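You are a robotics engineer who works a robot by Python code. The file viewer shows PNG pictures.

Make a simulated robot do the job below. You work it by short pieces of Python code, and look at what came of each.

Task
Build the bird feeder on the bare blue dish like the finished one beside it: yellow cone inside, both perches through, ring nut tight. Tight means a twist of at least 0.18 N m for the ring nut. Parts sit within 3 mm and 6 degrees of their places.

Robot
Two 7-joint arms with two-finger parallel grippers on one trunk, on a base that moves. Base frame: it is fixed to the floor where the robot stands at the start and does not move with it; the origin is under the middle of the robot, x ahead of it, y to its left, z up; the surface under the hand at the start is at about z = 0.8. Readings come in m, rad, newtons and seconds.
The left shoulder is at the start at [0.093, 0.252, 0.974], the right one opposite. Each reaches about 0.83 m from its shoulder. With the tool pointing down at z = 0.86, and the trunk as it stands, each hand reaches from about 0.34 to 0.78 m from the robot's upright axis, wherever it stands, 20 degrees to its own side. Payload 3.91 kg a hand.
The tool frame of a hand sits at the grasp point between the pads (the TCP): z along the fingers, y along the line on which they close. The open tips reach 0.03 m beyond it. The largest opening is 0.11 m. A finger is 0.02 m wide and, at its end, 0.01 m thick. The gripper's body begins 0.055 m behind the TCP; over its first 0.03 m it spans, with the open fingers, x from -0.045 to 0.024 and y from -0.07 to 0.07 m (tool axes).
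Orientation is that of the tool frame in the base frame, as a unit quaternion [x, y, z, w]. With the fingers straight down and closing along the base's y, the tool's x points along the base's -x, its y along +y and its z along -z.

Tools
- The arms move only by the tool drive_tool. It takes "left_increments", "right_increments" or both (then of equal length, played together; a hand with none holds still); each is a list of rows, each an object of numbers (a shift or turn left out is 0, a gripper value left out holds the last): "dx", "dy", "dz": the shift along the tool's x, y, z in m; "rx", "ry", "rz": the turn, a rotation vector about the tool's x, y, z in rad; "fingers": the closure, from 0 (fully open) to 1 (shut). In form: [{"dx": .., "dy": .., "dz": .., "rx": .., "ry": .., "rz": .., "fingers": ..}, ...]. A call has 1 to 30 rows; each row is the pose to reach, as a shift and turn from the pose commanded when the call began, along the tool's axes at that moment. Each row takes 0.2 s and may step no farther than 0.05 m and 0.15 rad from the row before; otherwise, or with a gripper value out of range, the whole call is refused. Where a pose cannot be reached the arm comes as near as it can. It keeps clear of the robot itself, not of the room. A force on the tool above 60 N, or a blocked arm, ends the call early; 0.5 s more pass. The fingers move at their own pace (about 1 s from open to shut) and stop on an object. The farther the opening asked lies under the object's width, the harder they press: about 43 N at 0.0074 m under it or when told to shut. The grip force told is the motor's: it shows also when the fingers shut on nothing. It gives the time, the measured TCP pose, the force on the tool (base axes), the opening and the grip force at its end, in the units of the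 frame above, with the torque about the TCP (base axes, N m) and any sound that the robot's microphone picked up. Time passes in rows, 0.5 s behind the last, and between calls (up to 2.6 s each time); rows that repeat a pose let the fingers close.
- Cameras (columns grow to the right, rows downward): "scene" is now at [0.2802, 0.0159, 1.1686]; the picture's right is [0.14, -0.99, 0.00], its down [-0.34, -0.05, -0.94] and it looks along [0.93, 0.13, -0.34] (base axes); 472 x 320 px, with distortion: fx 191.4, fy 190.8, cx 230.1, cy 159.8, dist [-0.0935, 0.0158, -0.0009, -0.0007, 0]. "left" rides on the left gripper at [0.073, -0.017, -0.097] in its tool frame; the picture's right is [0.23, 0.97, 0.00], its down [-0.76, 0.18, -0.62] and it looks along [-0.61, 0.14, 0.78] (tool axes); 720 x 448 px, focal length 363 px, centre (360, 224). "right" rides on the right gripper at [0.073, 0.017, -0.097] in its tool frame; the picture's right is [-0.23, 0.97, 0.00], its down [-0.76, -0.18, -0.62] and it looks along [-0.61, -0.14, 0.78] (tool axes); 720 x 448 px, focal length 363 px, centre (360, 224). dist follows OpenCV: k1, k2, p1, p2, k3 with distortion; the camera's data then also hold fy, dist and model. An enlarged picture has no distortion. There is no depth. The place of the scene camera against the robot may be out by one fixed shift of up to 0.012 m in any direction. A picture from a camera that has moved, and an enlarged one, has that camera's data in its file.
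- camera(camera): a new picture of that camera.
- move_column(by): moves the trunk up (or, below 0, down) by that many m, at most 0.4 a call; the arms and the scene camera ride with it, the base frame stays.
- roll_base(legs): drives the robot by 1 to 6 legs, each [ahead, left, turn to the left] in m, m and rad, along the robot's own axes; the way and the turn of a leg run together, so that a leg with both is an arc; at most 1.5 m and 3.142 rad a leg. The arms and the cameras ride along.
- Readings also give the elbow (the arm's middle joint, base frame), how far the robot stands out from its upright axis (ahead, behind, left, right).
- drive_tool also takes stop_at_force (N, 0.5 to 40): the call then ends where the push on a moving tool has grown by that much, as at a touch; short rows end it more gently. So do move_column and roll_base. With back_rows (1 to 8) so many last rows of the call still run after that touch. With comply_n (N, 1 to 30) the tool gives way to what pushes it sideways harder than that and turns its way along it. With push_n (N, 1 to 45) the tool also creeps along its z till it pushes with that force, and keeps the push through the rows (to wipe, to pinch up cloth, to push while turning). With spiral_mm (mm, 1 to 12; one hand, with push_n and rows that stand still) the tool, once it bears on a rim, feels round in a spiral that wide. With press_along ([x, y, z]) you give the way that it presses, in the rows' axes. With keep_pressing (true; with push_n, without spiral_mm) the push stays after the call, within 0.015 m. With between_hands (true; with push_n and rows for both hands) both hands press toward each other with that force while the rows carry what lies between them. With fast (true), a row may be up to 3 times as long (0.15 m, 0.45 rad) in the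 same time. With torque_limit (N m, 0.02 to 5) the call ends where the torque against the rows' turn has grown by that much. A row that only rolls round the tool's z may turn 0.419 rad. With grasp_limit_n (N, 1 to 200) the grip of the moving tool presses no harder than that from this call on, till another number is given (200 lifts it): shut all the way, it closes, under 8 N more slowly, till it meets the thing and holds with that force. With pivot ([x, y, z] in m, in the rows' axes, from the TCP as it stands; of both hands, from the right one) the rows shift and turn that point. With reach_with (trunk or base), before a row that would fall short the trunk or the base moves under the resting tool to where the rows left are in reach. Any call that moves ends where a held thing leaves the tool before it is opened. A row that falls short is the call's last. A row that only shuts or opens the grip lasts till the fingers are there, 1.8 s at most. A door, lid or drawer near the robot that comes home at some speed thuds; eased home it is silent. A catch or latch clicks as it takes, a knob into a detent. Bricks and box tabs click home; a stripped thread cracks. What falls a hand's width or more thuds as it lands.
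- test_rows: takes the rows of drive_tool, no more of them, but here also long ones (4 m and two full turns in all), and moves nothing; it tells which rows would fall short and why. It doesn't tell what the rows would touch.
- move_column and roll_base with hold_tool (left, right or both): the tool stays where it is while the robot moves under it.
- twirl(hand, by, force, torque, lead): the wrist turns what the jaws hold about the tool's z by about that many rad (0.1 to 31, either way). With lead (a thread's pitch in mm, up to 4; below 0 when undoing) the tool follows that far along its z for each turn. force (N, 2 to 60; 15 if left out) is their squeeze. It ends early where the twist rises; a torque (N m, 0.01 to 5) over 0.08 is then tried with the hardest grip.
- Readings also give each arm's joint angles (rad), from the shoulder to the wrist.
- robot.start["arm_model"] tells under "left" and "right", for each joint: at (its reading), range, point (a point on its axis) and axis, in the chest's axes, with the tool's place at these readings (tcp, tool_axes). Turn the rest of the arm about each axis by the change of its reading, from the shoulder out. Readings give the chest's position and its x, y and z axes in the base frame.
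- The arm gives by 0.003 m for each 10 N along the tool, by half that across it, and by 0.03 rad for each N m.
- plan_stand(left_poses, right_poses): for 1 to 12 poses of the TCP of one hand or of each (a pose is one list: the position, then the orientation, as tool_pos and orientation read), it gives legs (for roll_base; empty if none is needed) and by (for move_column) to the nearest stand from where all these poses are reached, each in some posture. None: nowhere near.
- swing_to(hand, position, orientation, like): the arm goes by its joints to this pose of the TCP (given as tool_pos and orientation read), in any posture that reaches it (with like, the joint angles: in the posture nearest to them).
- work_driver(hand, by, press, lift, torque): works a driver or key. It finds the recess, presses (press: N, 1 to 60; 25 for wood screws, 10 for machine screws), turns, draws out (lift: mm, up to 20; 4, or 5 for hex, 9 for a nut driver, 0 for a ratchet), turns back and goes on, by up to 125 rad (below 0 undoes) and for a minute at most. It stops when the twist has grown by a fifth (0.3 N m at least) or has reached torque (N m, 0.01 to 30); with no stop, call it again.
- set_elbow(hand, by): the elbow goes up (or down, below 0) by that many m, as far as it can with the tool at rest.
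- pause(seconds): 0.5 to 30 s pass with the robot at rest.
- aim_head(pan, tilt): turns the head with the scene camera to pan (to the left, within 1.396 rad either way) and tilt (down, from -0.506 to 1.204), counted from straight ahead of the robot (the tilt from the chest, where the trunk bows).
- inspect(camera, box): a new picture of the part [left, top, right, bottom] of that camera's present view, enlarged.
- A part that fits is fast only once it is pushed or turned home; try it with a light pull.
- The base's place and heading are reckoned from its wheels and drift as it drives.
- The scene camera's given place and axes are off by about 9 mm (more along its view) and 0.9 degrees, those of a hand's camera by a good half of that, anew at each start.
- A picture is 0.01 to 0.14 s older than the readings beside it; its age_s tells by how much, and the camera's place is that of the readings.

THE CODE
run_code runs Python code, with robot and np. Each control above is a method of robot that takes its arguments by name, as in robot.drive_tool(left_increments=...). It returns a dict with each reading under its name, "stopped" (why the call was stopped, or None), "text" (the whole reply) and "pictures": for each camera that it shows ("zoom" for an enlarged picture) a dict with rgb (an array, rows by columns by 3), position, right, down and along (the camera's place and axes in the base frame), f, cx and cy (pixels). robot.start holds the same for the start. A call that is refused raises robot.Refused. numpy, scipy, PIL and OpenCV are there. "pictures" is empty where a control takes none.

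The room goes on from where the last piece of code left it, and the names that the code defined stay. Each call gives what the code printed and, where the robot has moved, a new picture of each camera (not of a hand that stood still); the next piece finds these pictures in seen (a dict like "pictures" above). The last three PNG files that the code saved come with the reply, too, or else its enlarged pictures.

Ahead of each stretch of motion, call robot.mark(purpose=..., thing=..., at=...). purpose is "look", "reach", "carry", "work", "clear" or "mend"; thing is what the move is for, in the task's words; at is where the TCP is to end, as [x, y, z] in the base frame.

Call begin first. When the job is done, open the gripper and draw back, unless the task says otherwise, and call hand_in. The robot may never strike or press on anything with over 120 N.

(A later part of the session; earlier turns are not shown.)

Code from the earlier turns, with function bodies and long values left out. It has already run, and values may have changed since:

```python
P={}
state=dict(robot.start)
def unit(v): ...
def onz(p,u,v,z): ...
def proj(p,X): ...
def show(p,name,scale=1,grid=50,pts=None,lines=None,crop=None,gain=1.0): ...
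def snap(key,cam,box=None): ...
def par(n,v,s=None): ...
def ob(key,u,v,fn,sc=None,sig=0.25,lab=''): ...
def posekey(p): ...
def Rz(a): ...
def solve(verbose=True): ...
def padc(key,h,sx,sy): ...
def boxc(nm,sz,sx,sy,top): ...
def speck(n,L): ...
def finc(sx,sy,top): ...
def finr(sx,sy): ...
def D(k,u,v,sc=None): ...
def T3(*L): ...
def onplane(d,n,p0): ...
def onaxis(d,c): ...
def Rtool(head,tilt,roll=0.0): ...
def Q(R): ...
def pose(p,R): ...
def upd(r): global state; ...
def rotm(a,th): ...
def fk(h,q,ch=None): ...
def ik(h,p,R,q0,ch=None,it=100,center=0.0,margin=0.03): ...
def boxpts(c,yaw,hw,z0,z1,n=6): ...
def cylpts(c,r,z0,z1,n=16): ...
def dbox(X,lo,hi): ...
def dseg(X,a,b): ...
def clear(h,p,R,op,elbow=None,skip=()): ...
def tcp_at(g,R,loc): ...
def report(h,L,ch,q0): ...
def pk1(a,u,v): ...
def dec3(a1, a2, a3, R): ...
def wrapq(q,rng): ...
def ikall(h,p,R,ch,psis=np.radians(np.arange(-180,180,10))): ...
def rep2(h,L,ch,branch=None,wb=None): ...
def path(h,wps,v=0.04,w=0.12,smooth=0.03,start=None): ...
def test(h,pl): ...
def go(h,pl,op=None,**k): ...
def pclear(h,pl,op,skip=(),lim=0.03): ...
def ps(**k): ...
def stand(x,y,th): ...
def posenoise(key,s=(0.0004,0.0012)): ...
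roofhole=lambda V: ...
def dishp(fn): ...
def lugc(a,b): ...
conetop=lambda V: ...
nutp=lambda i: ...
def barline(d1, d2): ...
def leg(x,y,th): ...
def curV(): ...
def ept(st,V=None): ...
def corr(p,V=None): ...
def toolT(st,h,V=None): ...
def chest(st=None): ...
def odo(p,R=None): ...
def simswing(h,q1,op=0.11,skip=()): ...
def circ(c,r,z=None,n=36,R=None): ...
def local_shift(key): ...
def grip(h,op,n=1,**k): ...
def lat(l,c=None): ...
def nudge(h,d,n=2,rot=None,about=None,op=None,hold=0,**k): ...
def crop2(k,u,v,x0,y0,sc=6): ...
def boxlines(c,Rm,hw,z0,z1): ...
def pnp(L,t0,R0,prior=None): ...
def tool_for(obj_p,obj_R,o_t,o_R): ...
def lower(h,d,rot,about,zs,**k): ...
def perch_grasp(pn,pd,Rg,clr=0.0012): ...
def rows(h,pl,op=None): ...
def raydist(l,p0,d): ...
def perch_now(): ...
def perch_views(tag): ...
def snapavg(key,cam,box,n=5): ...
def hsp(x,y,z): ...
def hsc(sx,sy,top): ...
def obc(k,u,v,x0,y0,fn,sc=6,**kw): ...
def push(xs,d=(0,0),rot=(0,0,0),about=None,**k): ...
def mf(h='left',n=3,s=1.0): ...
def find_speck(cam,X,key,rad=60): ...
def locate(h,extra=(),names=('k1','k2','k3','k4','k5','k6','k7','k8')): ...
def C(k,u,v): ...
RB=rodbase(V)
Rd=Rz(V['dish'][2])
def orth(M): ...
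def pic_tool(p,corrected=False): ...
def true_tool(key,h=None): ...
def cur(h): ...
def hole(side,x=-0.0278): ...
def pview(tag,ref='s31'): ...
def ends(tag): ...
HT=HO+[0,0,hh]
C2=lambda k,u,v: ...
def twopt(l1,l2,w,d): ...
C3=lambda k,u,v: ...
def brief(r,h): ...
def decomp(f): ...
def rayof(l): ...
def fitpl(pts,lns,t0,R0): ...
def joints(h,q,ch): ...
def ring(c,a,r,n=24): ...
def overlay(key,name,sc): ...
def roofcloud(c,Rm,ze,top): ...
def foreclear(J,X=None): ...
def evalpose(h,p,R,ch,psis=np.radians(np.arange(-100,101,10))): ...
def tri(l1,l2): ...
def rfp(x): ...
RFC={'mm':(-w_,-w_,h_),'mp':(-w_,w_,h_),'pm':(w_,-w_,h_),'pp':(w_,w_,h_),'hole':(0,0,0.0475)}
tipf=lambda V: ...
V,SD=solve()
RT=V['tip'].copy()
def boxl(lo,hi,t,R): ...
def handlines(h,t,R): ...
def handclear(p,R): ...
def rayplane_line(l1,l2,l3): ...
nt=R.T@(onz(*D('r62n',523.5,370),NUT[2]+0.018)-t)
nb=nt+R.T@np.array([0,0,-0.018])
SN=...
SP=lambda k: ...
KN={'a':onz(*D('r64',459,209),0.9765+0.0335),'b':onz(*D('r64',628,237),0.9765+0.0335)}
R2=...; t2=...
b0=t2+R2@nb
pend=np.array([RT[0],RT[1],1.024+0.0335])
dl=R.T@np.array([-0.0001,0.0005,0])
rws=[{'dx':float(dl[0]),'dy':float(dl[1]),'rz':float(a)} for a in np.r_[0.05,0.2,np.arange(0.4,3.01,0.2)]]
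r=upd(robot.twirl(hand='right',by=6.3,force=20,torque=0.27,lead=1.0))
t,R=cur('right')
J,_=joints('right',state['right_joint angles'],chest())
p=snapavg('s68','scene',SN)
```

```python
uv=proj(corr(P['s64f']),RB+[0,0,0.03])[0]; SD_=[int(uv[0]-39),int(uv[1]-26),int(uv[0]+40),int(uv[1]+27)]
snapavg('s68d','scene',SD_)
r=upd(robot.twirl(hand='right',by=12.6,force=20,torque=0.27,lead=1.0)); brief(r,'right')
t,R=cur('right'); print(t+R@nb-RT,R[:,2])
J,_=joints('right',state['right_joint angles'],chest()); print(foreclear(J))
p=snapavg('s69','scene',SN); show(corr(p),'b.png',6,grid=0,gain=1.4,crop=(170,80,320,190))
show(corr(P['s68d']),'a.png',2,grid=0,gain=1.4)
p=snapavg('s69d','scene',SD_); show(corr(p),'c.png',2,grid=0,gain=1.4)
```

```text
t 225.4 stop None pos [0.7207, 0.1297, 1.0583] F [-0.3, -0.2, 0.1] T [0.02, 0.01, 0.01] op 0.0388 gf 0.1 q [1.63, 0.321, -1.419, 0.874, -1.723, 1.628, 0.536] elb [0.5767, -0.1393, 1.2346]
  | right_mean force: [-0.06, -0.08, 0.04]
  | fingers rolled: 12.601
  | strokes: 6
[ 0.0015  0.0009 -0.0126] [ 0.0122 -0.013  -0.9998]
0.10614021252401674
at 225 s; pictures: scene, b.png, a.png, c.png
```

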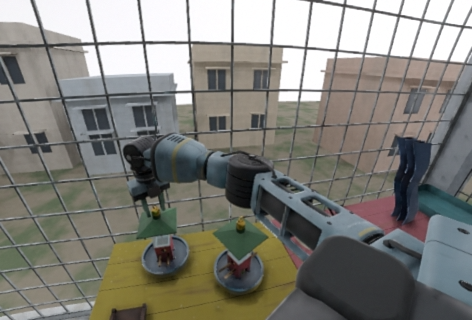

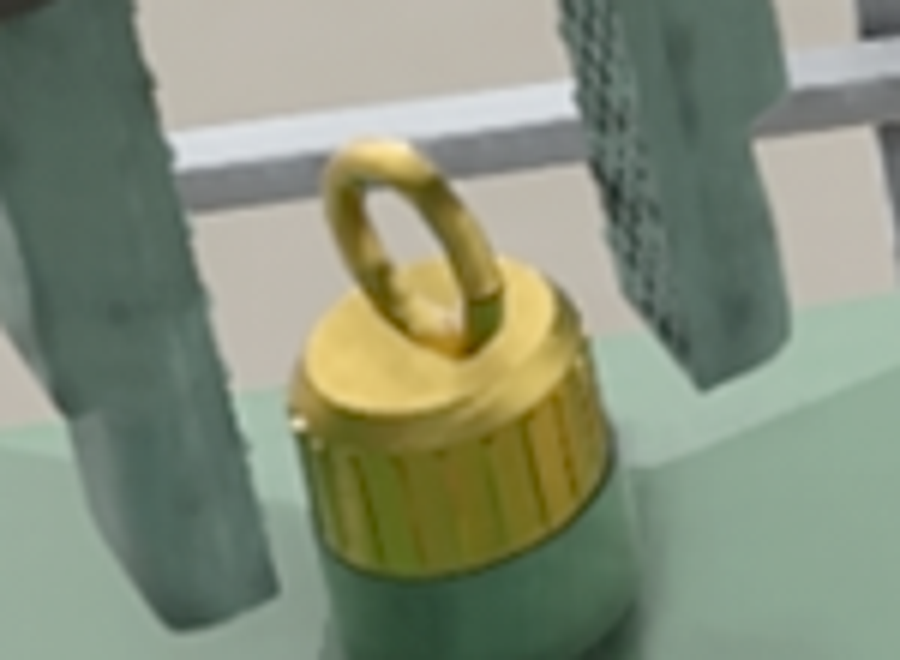

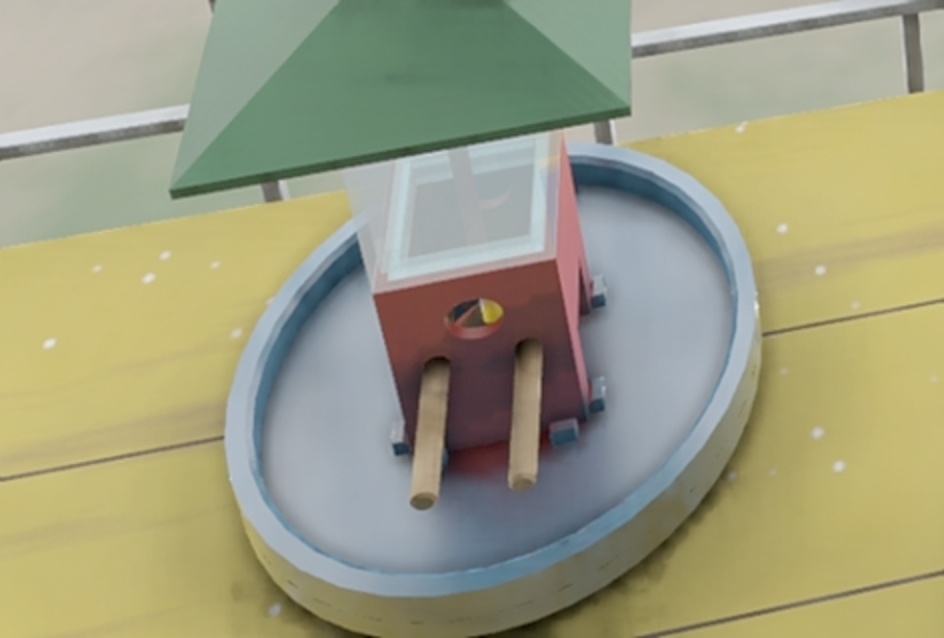

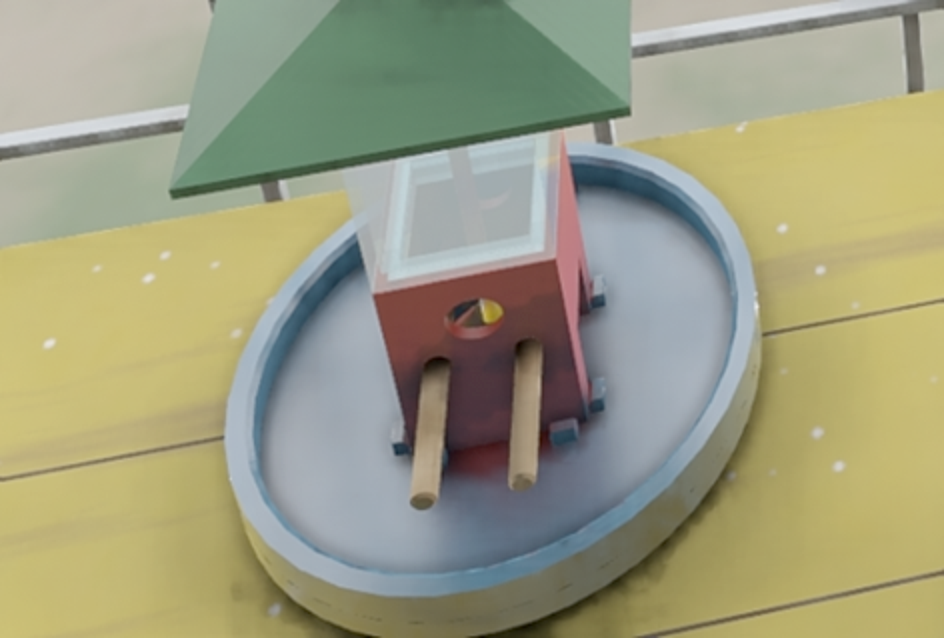

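```python
snapavg('r69','right',[180,10,534,230])
r=upd(robot.twirl(hand='right',by=4.0,force=20,torque=0.27,lead=1.0)); brief(r,'right')
t,R=cur('right'); print(t+R@nb-RT,R[:,2])
p=snapavg('s70','scene',SN); show(corr(p),'b.png',6,grid=0,gain=1.4,crop=(170,80,320,190))
p=snapavg('r70','right',[180,10,534,230]); show(corr(p),'a.png',1.5,grid=0)
p=snapavg('s70d','scene',SD_); show(corr(p),'c.png',2,grid=0,gain=1.4)
```

```text
t 236.8 stop None pos [0.7216, 0.1301, 1.0578] F [-0.5, 0.4, 0.0] T [0.0, 0.01, 0.0] op 0.0388 gf 0.1 q [1.623, 0.319, -1.405, 0.873, -1.737, 1.634, 1.37] elb [0.5722, -0.1406, 1.2371]
  | right_mean force: [-0.25, -0.07, 0.17]
  | fingers rolled: 3.997
  | strokes: 3
[ 0.0022 -0.0012 -0.014 ] [ 0.0143 -0.0161 -0.9998]
at 237 s; pictures: scene, right, b.png, a.png, c.png
```

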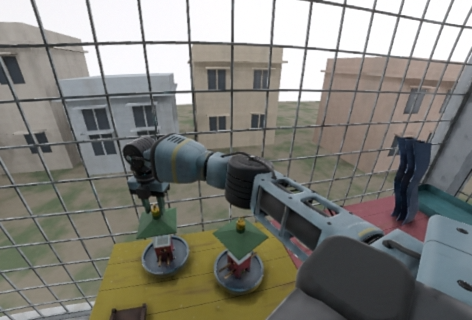

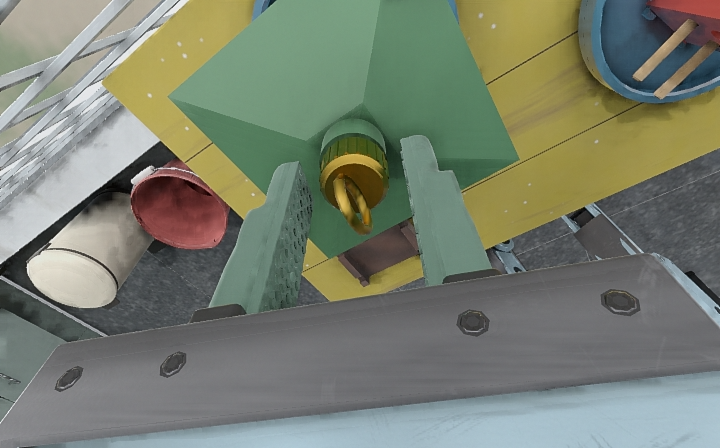

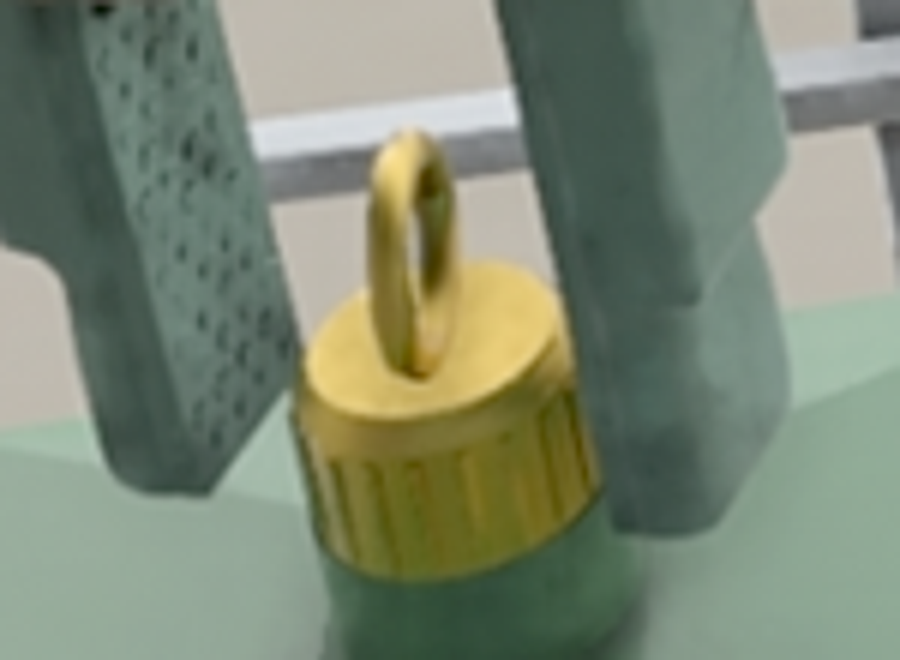

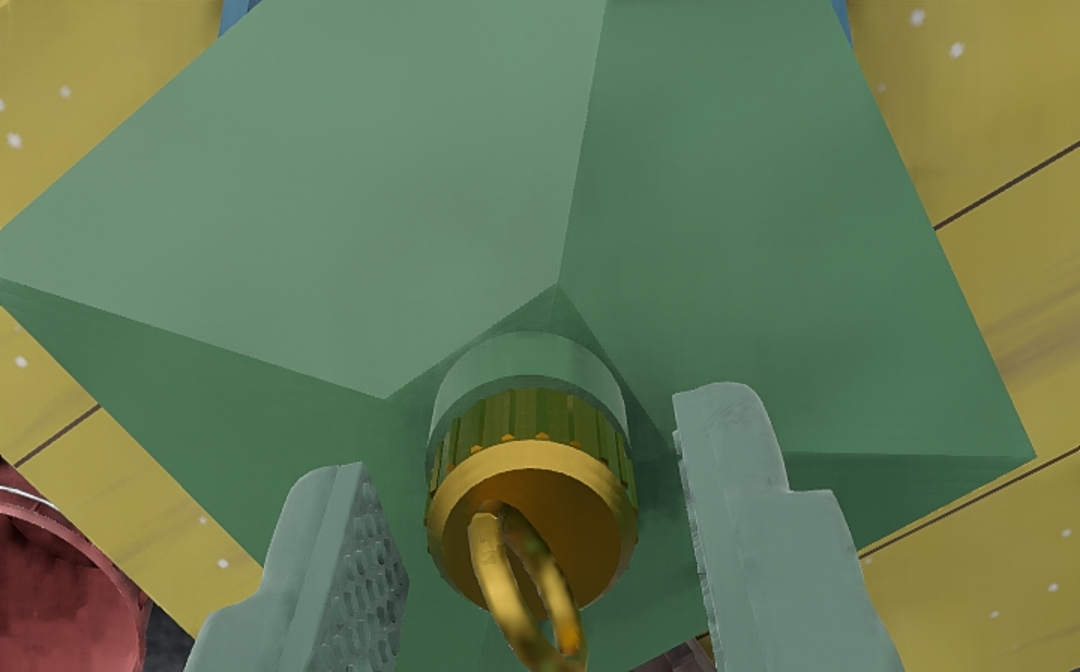

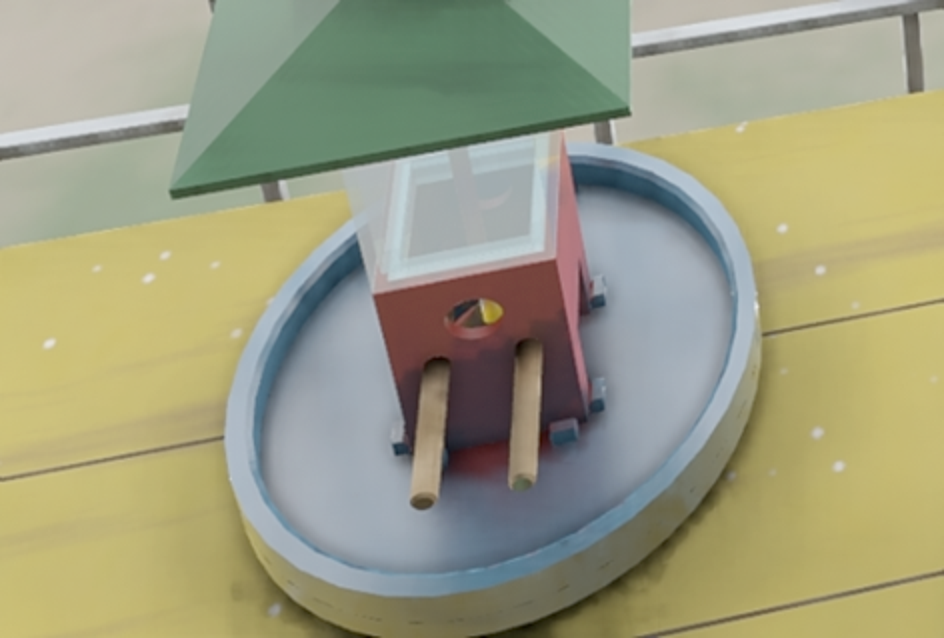

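```python
r=upd(robot.twirl(hand='right',by=4.0,force=20,torque=0.27,lead=1.0)); brief(r,'right')
t,R=cur('right'); print(t+R@nb-RT,R[:,2])
p=snapavg('s71','scene',SN); show(corr(p),'b.png',6,grid=0,gain=1.4,crop=(170,80,320,190))
p=snapavg('r71','right',[180,10,534,230]); show(corr(p),'a.png',1.5,grid=0)
p=snapavg('s71d','scene',SD_); show(corr(p),'c.png',2,grid=0,gain=1.4)
```

```text
t 259.2 stop the twist at the wrist rose to the torque asked for pos [0.7213, 0.1277, 1.057] F [-0.5, 0.6, -0.6] T [0.02, -0.03, 0.02] op 0.0392 gf 0.1 q [1.649, 0.323, -1.471, 0.876, -1.684, 1.609, -0.579] elb [0.578, -0.1398, 1.2412]
  | right_mean force: [0.11, -0.53, 0.13]
  | fingers rolled: 2.077
  | strokes: 4
  | stopped: the twist at the wrist rose to the torque asked for
[ 0.002  -0.0004 -0.0143] [ 0.0163 -0.0173 -0.9997]
at 259 s; pictures: scene, right, b.png, a.png, c.png
```

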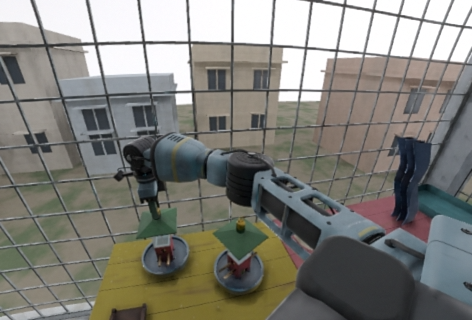

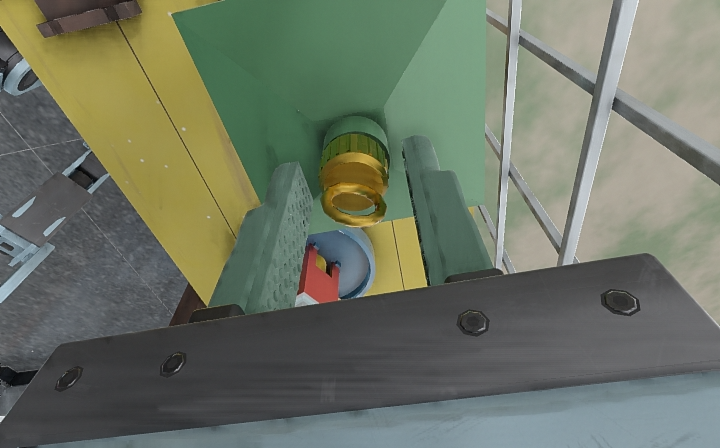

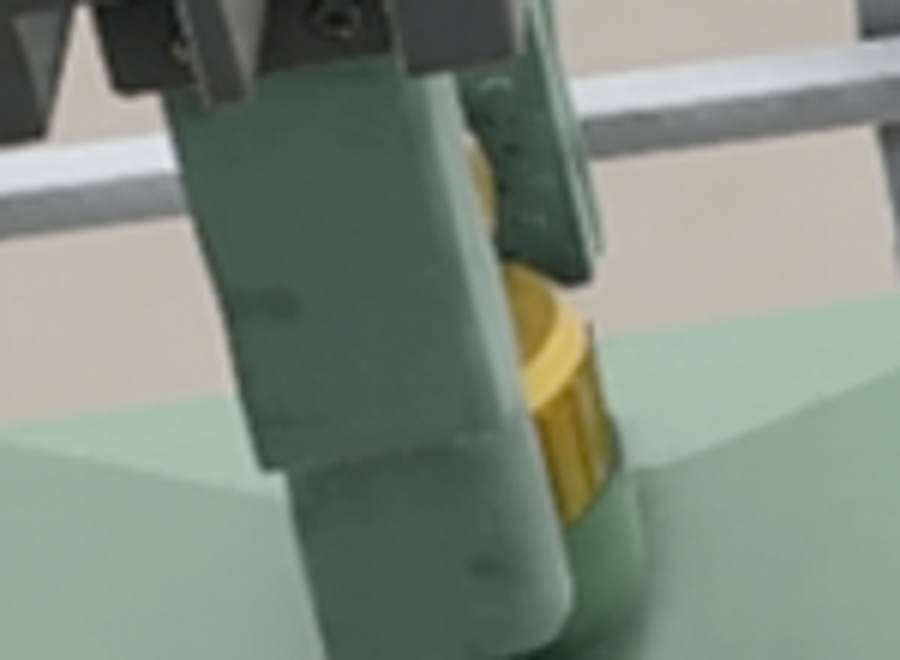

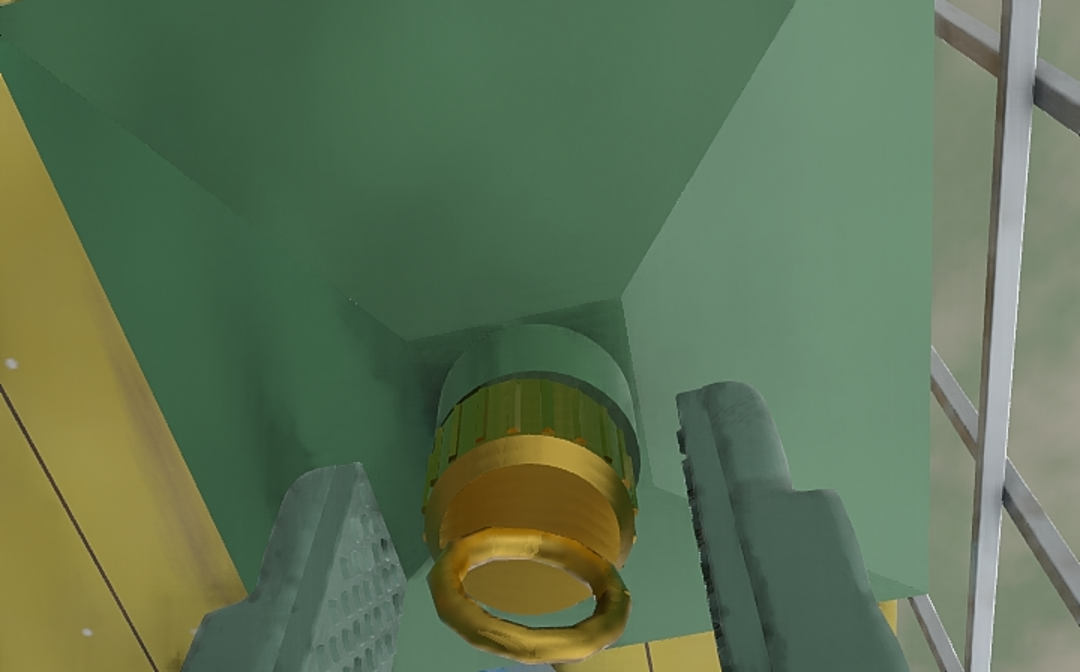

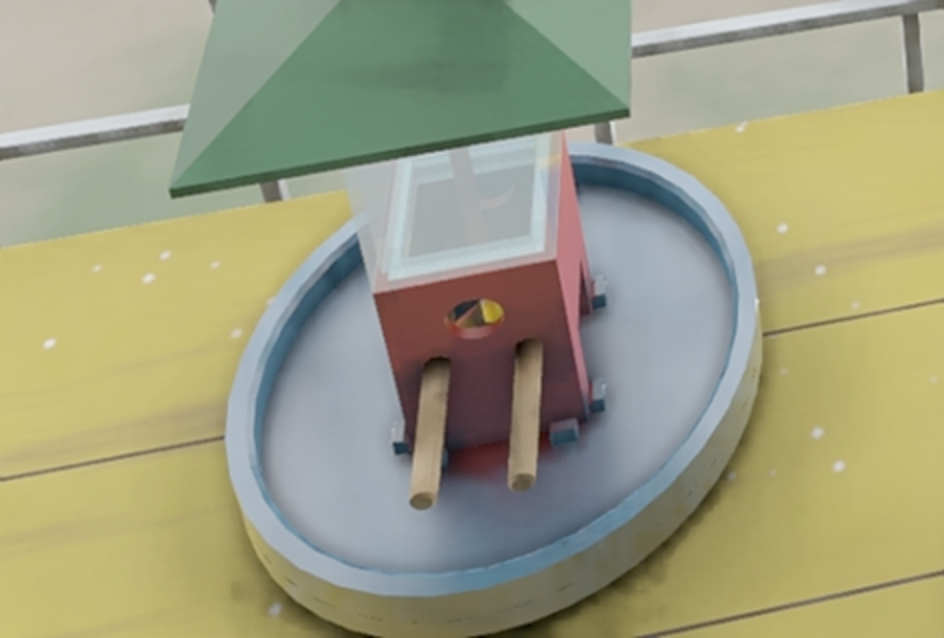

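```python
print(r['text'])
def ringyaw(key,top,pts):
    # nut top centre pixel + pixels on the ring's centre line
    c=onz(*D(key,*top),1.0415)+[0,0,0.0105]
    best=[]
    for yaw in np.radians(np.arange(0,180,1)):
        e=np.array([np.cos(yaw),np.sin(yaw),0]); X=np.array([c+0.0105*(np.cos(a)*e+np.sin(a)*np.array([0,0,1])) for a in np.linspace(0,2*np.pi,200)])
        uv=(proj(corr(P[key]),X)+0.5)*1.5-0.5
        best.append((np.mean([np.linalg.norm(uv-p_,axis=1).min() for p_ in pts]),np.degrees(yaw)))
    return min(best)
print(ringyaw('r70',(530,543),[(484,520),(492,580),(520,640),(568,610),(545,550)]))
print(ringyaw('r71',(530,538),[(447,580),(525,541),(612,600),(540,645),(475,625)]))
p=snapavg('s71f','scene',[200,205,290,300]); show(corr(p),'a.png',2,grid=0,gain=1.4)
p=snapavg('r71f','right',[280,215,410,315]); show(corr(p),'b.png',1.5,grid=0,gain=1.2)
show(corr(P['r63p']),'c.png',1.5,grid=0,gain=1.2)
```

```text
time_s: 259.2
left_tool_pos: [0.2138, 0.5601, 1.1937]
left_orientation: [-0.504, 0.853, 0.068, 0.117]
left_wrist_force: [0.0, -0.6, -0.9]
left_mean force: [0.26, 0.35, 0.02]
left_wrist_torque: [0.03, -0.01, 0.02]
left_opening: 0.0704
left_grip_force: 0.0
left_joint angles: [1.278, 1.068, -0.609, 1.754, 1.204, -2.005, 0.859]
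left_elbow: [-0.0629, 0.4632, 1.2084]
right_tool_pos: [0.7213, 0.1277, 1.057]
right_orientation: [0.637, 0.771, -0.003, 0.012]
right_wrist_force: [-0.5, 0.6, -0.6]
right_mean force: [0.11, -0.53, 0.13]
right_wrist_torque: [0.02, -0.03, 0.02]
right_opening: 0.0392
right_grip_force: 0.1
right_joint angles: [1.649, 0.323, -1.471, 0.876, -1.684, 1.609, -0.579]
right_elbow: [0.578, -0.1398, 1.2412]
trunk travel left (down, up): [-0.511, 0.003]
robot x, y, heading: [0.113, -0.0702, 0.636]
stands out: [0.68, 0.28, 0.613, 0.4]
chest position: [0.1021, -0.081, 1.2594]
chest axes: [[0.798, 0.5873, -0.1354], [-0.5928, 0.8054, 0.0], [0.109, 0.0802, 0.9908]]
head pan, tilt: [-0.698, 0.45]
fingers rolled: 2.077
strokes: 4
stopped: the twist at the wrist rose to the torque asked for
(np.float64(4.042027985066232), np.float64(7.0))
(np.float64(3.4451134503250587), np.float64(158.0))
at 259 s; pictures: a.png, b.png, c.png
```

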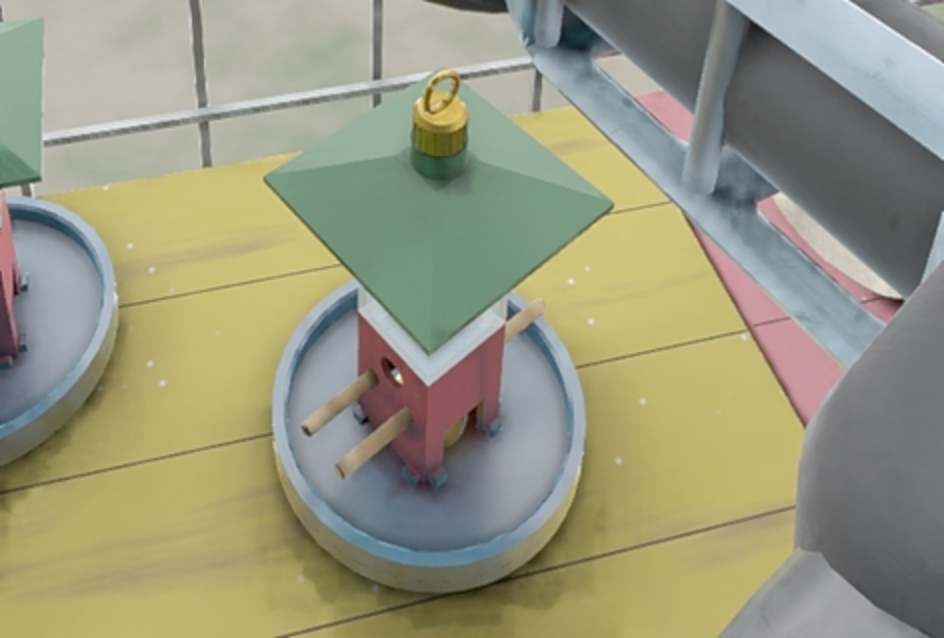

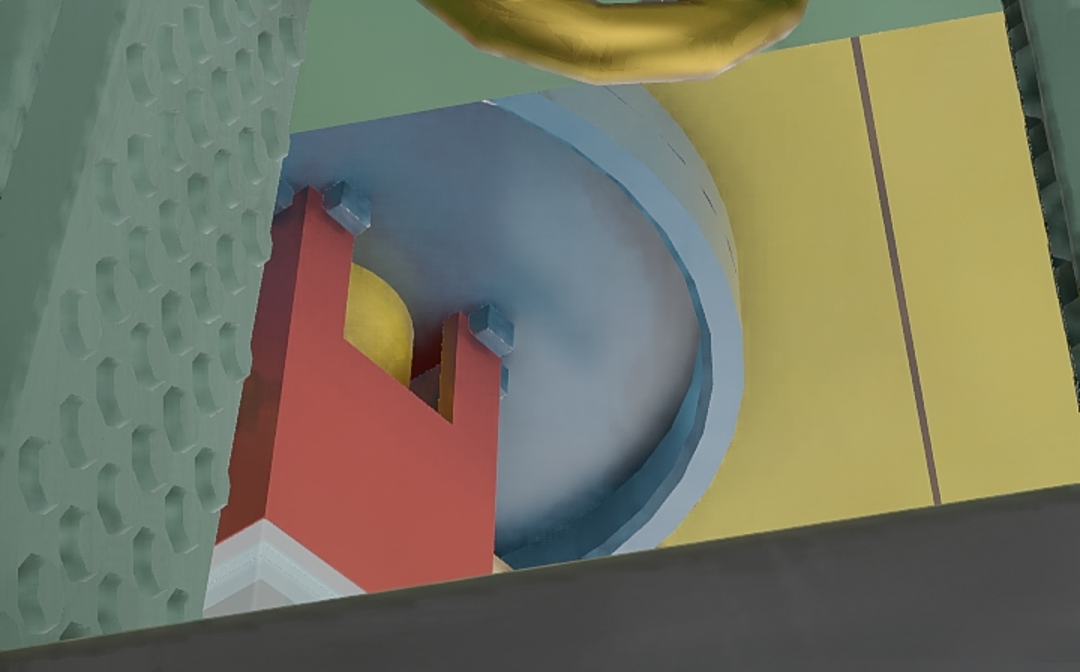

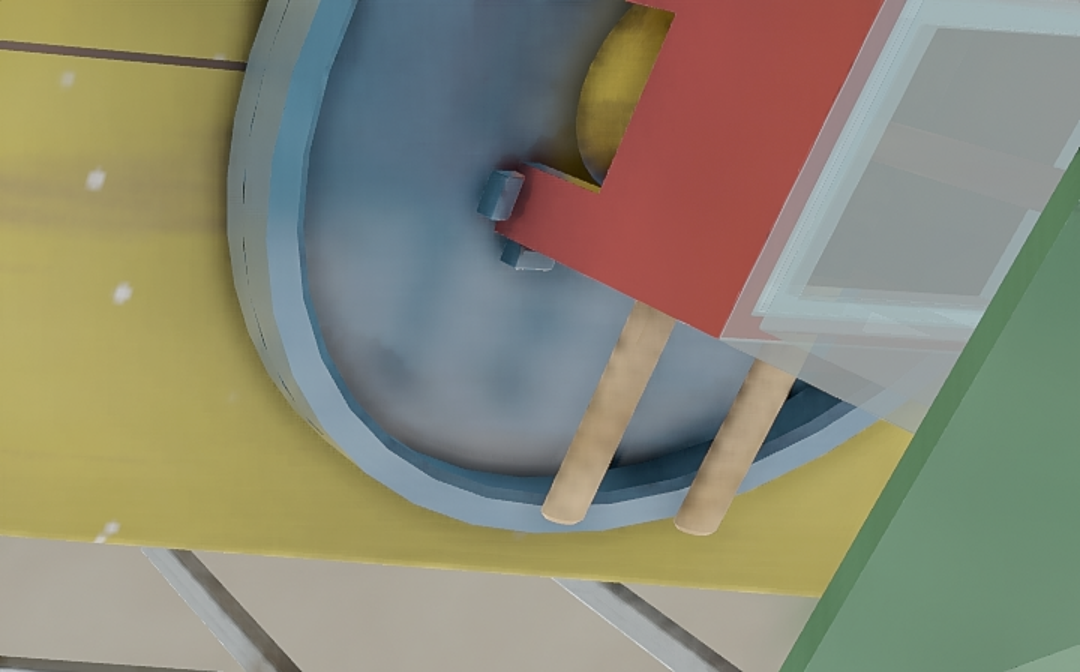

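```python
locate('scene',extra=[(SP('k8'),('s71d',817,433)),(SP('m1'),('s71d',821,270)),(SP('m2'),('s71d',783,229)),(SP('k4'),('s71d',149,278)),(SP('k5'),('s71d',165,255)),(SP('m5'),('s71d',50,344)),(rfp(RFC['mp'])(V),('s71d',169,191))],names=())
zp=RB[2]+0.0411
Rd2=Rz(0.1924-0.008)
for k,uv in [('s68d',(424,501)),('s68d',(522,483))]: print('before',Rd.T@(onz(*D(k,*uv),zp)-RB))
for k,uv in [('s71d',(421.5,501)),('s71d',(520.5,483))]: print('rear',Rd2.T@(onz(*D(k,*uv),zp)-RB))
for k,uv in [('r63p',(562,518)),('r63p',(695,529))]: print('far',Rd.T@(onz(*D(k,*uv),zp)-RB))
print('housing far corner',Rd.T@(onz(*D('r63p',720,338),HT[2])-RB),HT)
print('housing near corners',[Rd2.T@(onz(*D('s71d',*uv),HT[2])-RB) for uv in [(372,293),(557,259)]])
FB=np.array([V['fin'][0],V['fin'][1],RB[2]]); FRd=Rz(V['fin'][2])
for uv in [(306,430),(340,471),(540,306)]: print('fin',FRd.T@(onz(*D('s71f',*uv),zp)-FB))
print('fin roof now',[onz(*D('s71f',*uv),0.9879) for uv in [(264,178),(431,349),(613,203)]],[finr(*s)(V) for s in [(-1,1),(-1,-1),(1,-1),(1,1)]])
print('fin nut top',lat(('s71f',441,112),FB),'ours',lat(crop2('s70',435,341,170,80)))
```

```text
locate 7 [-0.  -0.2 -0.1  0.4  0.1 -0.5 -0.2  0.2  0.2  0.5 -0.4 -0.3  0.4 -0.1] [ 0.0009 -0.0006  0.0004 -0.0005 -0.0009 -0.0002]
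before [-0.074   0.0147  0.0411]
before [-0.0754 -0.014   0.0411]
rear [-0.0736  0.0145  0.0411]
rear [-0.0748 -0.0145  0.0411]
far [ 0.0768 -0.0146  0.0411]
far [0.0778 0.0143 0.0411]
housing far corner [ 0.0311 -0.0276  0.0796] [0.7174 0.1376 0.8941]
housing near corners [array([-0.0263,  0.0276,  0.0796]), array([-0.0272, -0.0287,  0.0796])]
fin [-0.0743  0.0137  0.0411]
fin [-0.0738 -0.0141  0.0411]
fin [ 0.0734 -0.0148  0.0411]
fin roof now [array([ 0.6614, -0.0461,  0.9879]), array([ 0.5634, -0.1203,  0.9879]), array([ 0.6363, -0.2185,  0.9879])] [array([ 0.6622, -0.0459,  0.9879]), array([ 0.5628, -0.1193,  0.9879]), array([ 0.6362, -0.2187,  0.9879]), array([ 0.7356, -0.1453,  0.9879])]
fin nut top (-0.47, 1.0396) ours (0.25, 1.0412)
at 259 s; pictures: none, as the robot has not moved
```

```python
t,R=cur('right')
pe=np.array([0.63,0.05,1.16])
pl=path('right',[(t+[0,0,0.075],R),(pe,R)],v=0.022,smooth=0.02)
for p_,_ in pl: print(p_.round(3))
rr=robot.test_rows(right_increments=rows('right',pl,None)); print(rr['text'])
if 'every row is in reach' in rr['text']:
    robot.mark(purpose='clear',thing='ring nut',at=odo(pe))
    r=go('right',pl,op=[0.05,0.06,0.07])
    p=snapavg('s72','scene',[90,195,230,290]); show(corr(p),'a.png',2,grid=0,gain=1.4)
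    p=snapavg('s72n','scene',SN); show(corr(p),'b.png',2,grid=0,gain=1.4)
    p=snapavg('s72d','scene',SD_); show(corr(p),'c.png',2,grid=0,gain=1.4)
```

```text
[0.719 0.138 1.066]
[0.719 0.138 1.085]
[0.718 0.137 1.105]
[0.715 0.134 1.122]
[0.706 0.125 1.133]
[0.693 0.112 1.139]
[0.679 0.098 1.144]
[0.664 0.084 1.149]
[0.65  0.069 1.154]
[0.637 0.056 1.158]
[0.63 0.05 1.16]
every row is in reach
t 261.9 stop None pos [0.6309, 0.0411, 1.1604] F [0.0, -0.2, -0.1] T [0.02, 0.04, -0.01] op 0.0695 gf 0.0 q [1.812, 0.679, -1.443, 1.607, -1.496, 1.777, -0.187] elb [0.6029, -0.2554, 1.2903]
  | right joints allow a turn about the tool's z of: [3.142, -2.793]
   off target mm [-1.7 -0.3 -0.9] mrad [-1.  -0.3  0.3]
at 262 s; pictures: scene, right, a.png, b.png, c.png
```

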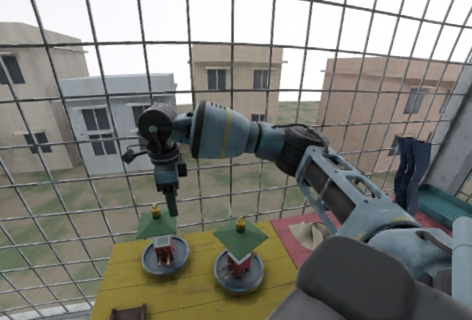

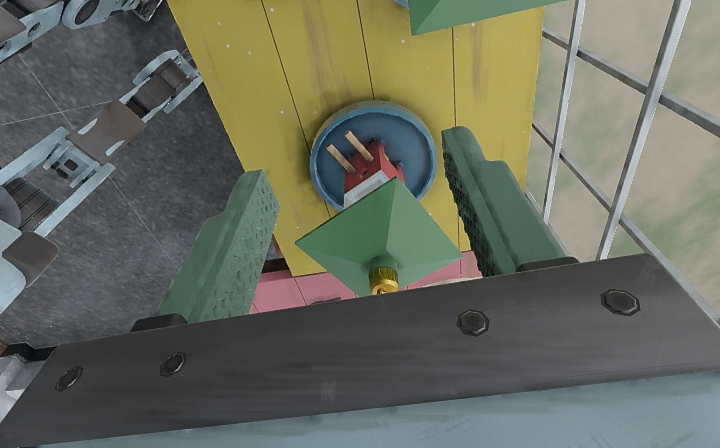

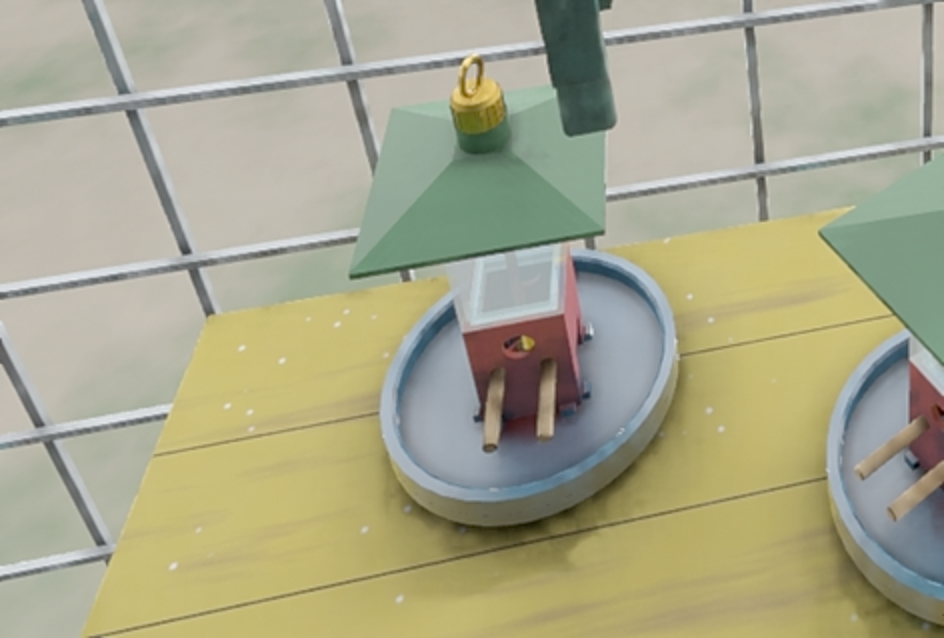

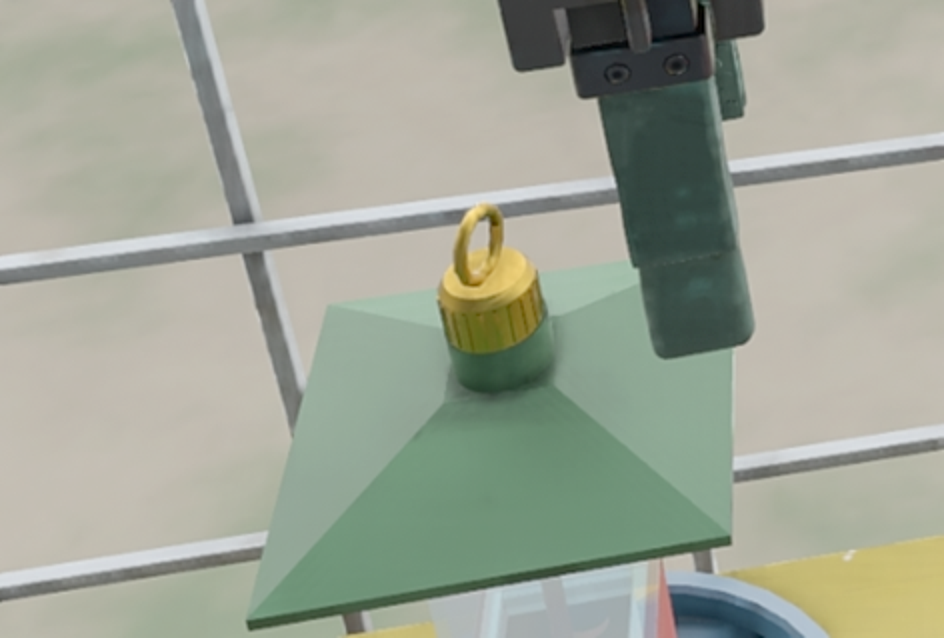

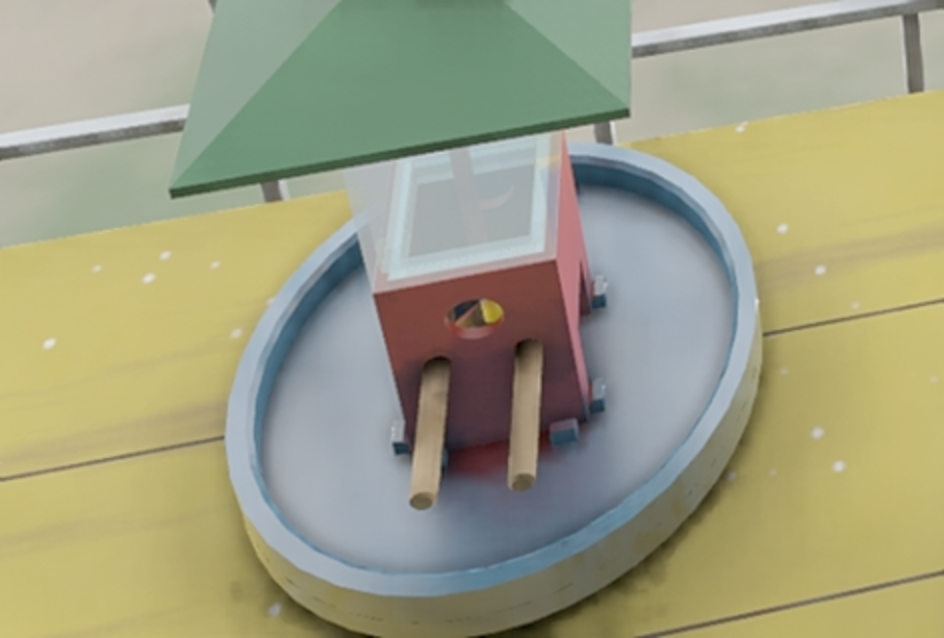

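Request:
hand_in()

```text
Handed in.
```

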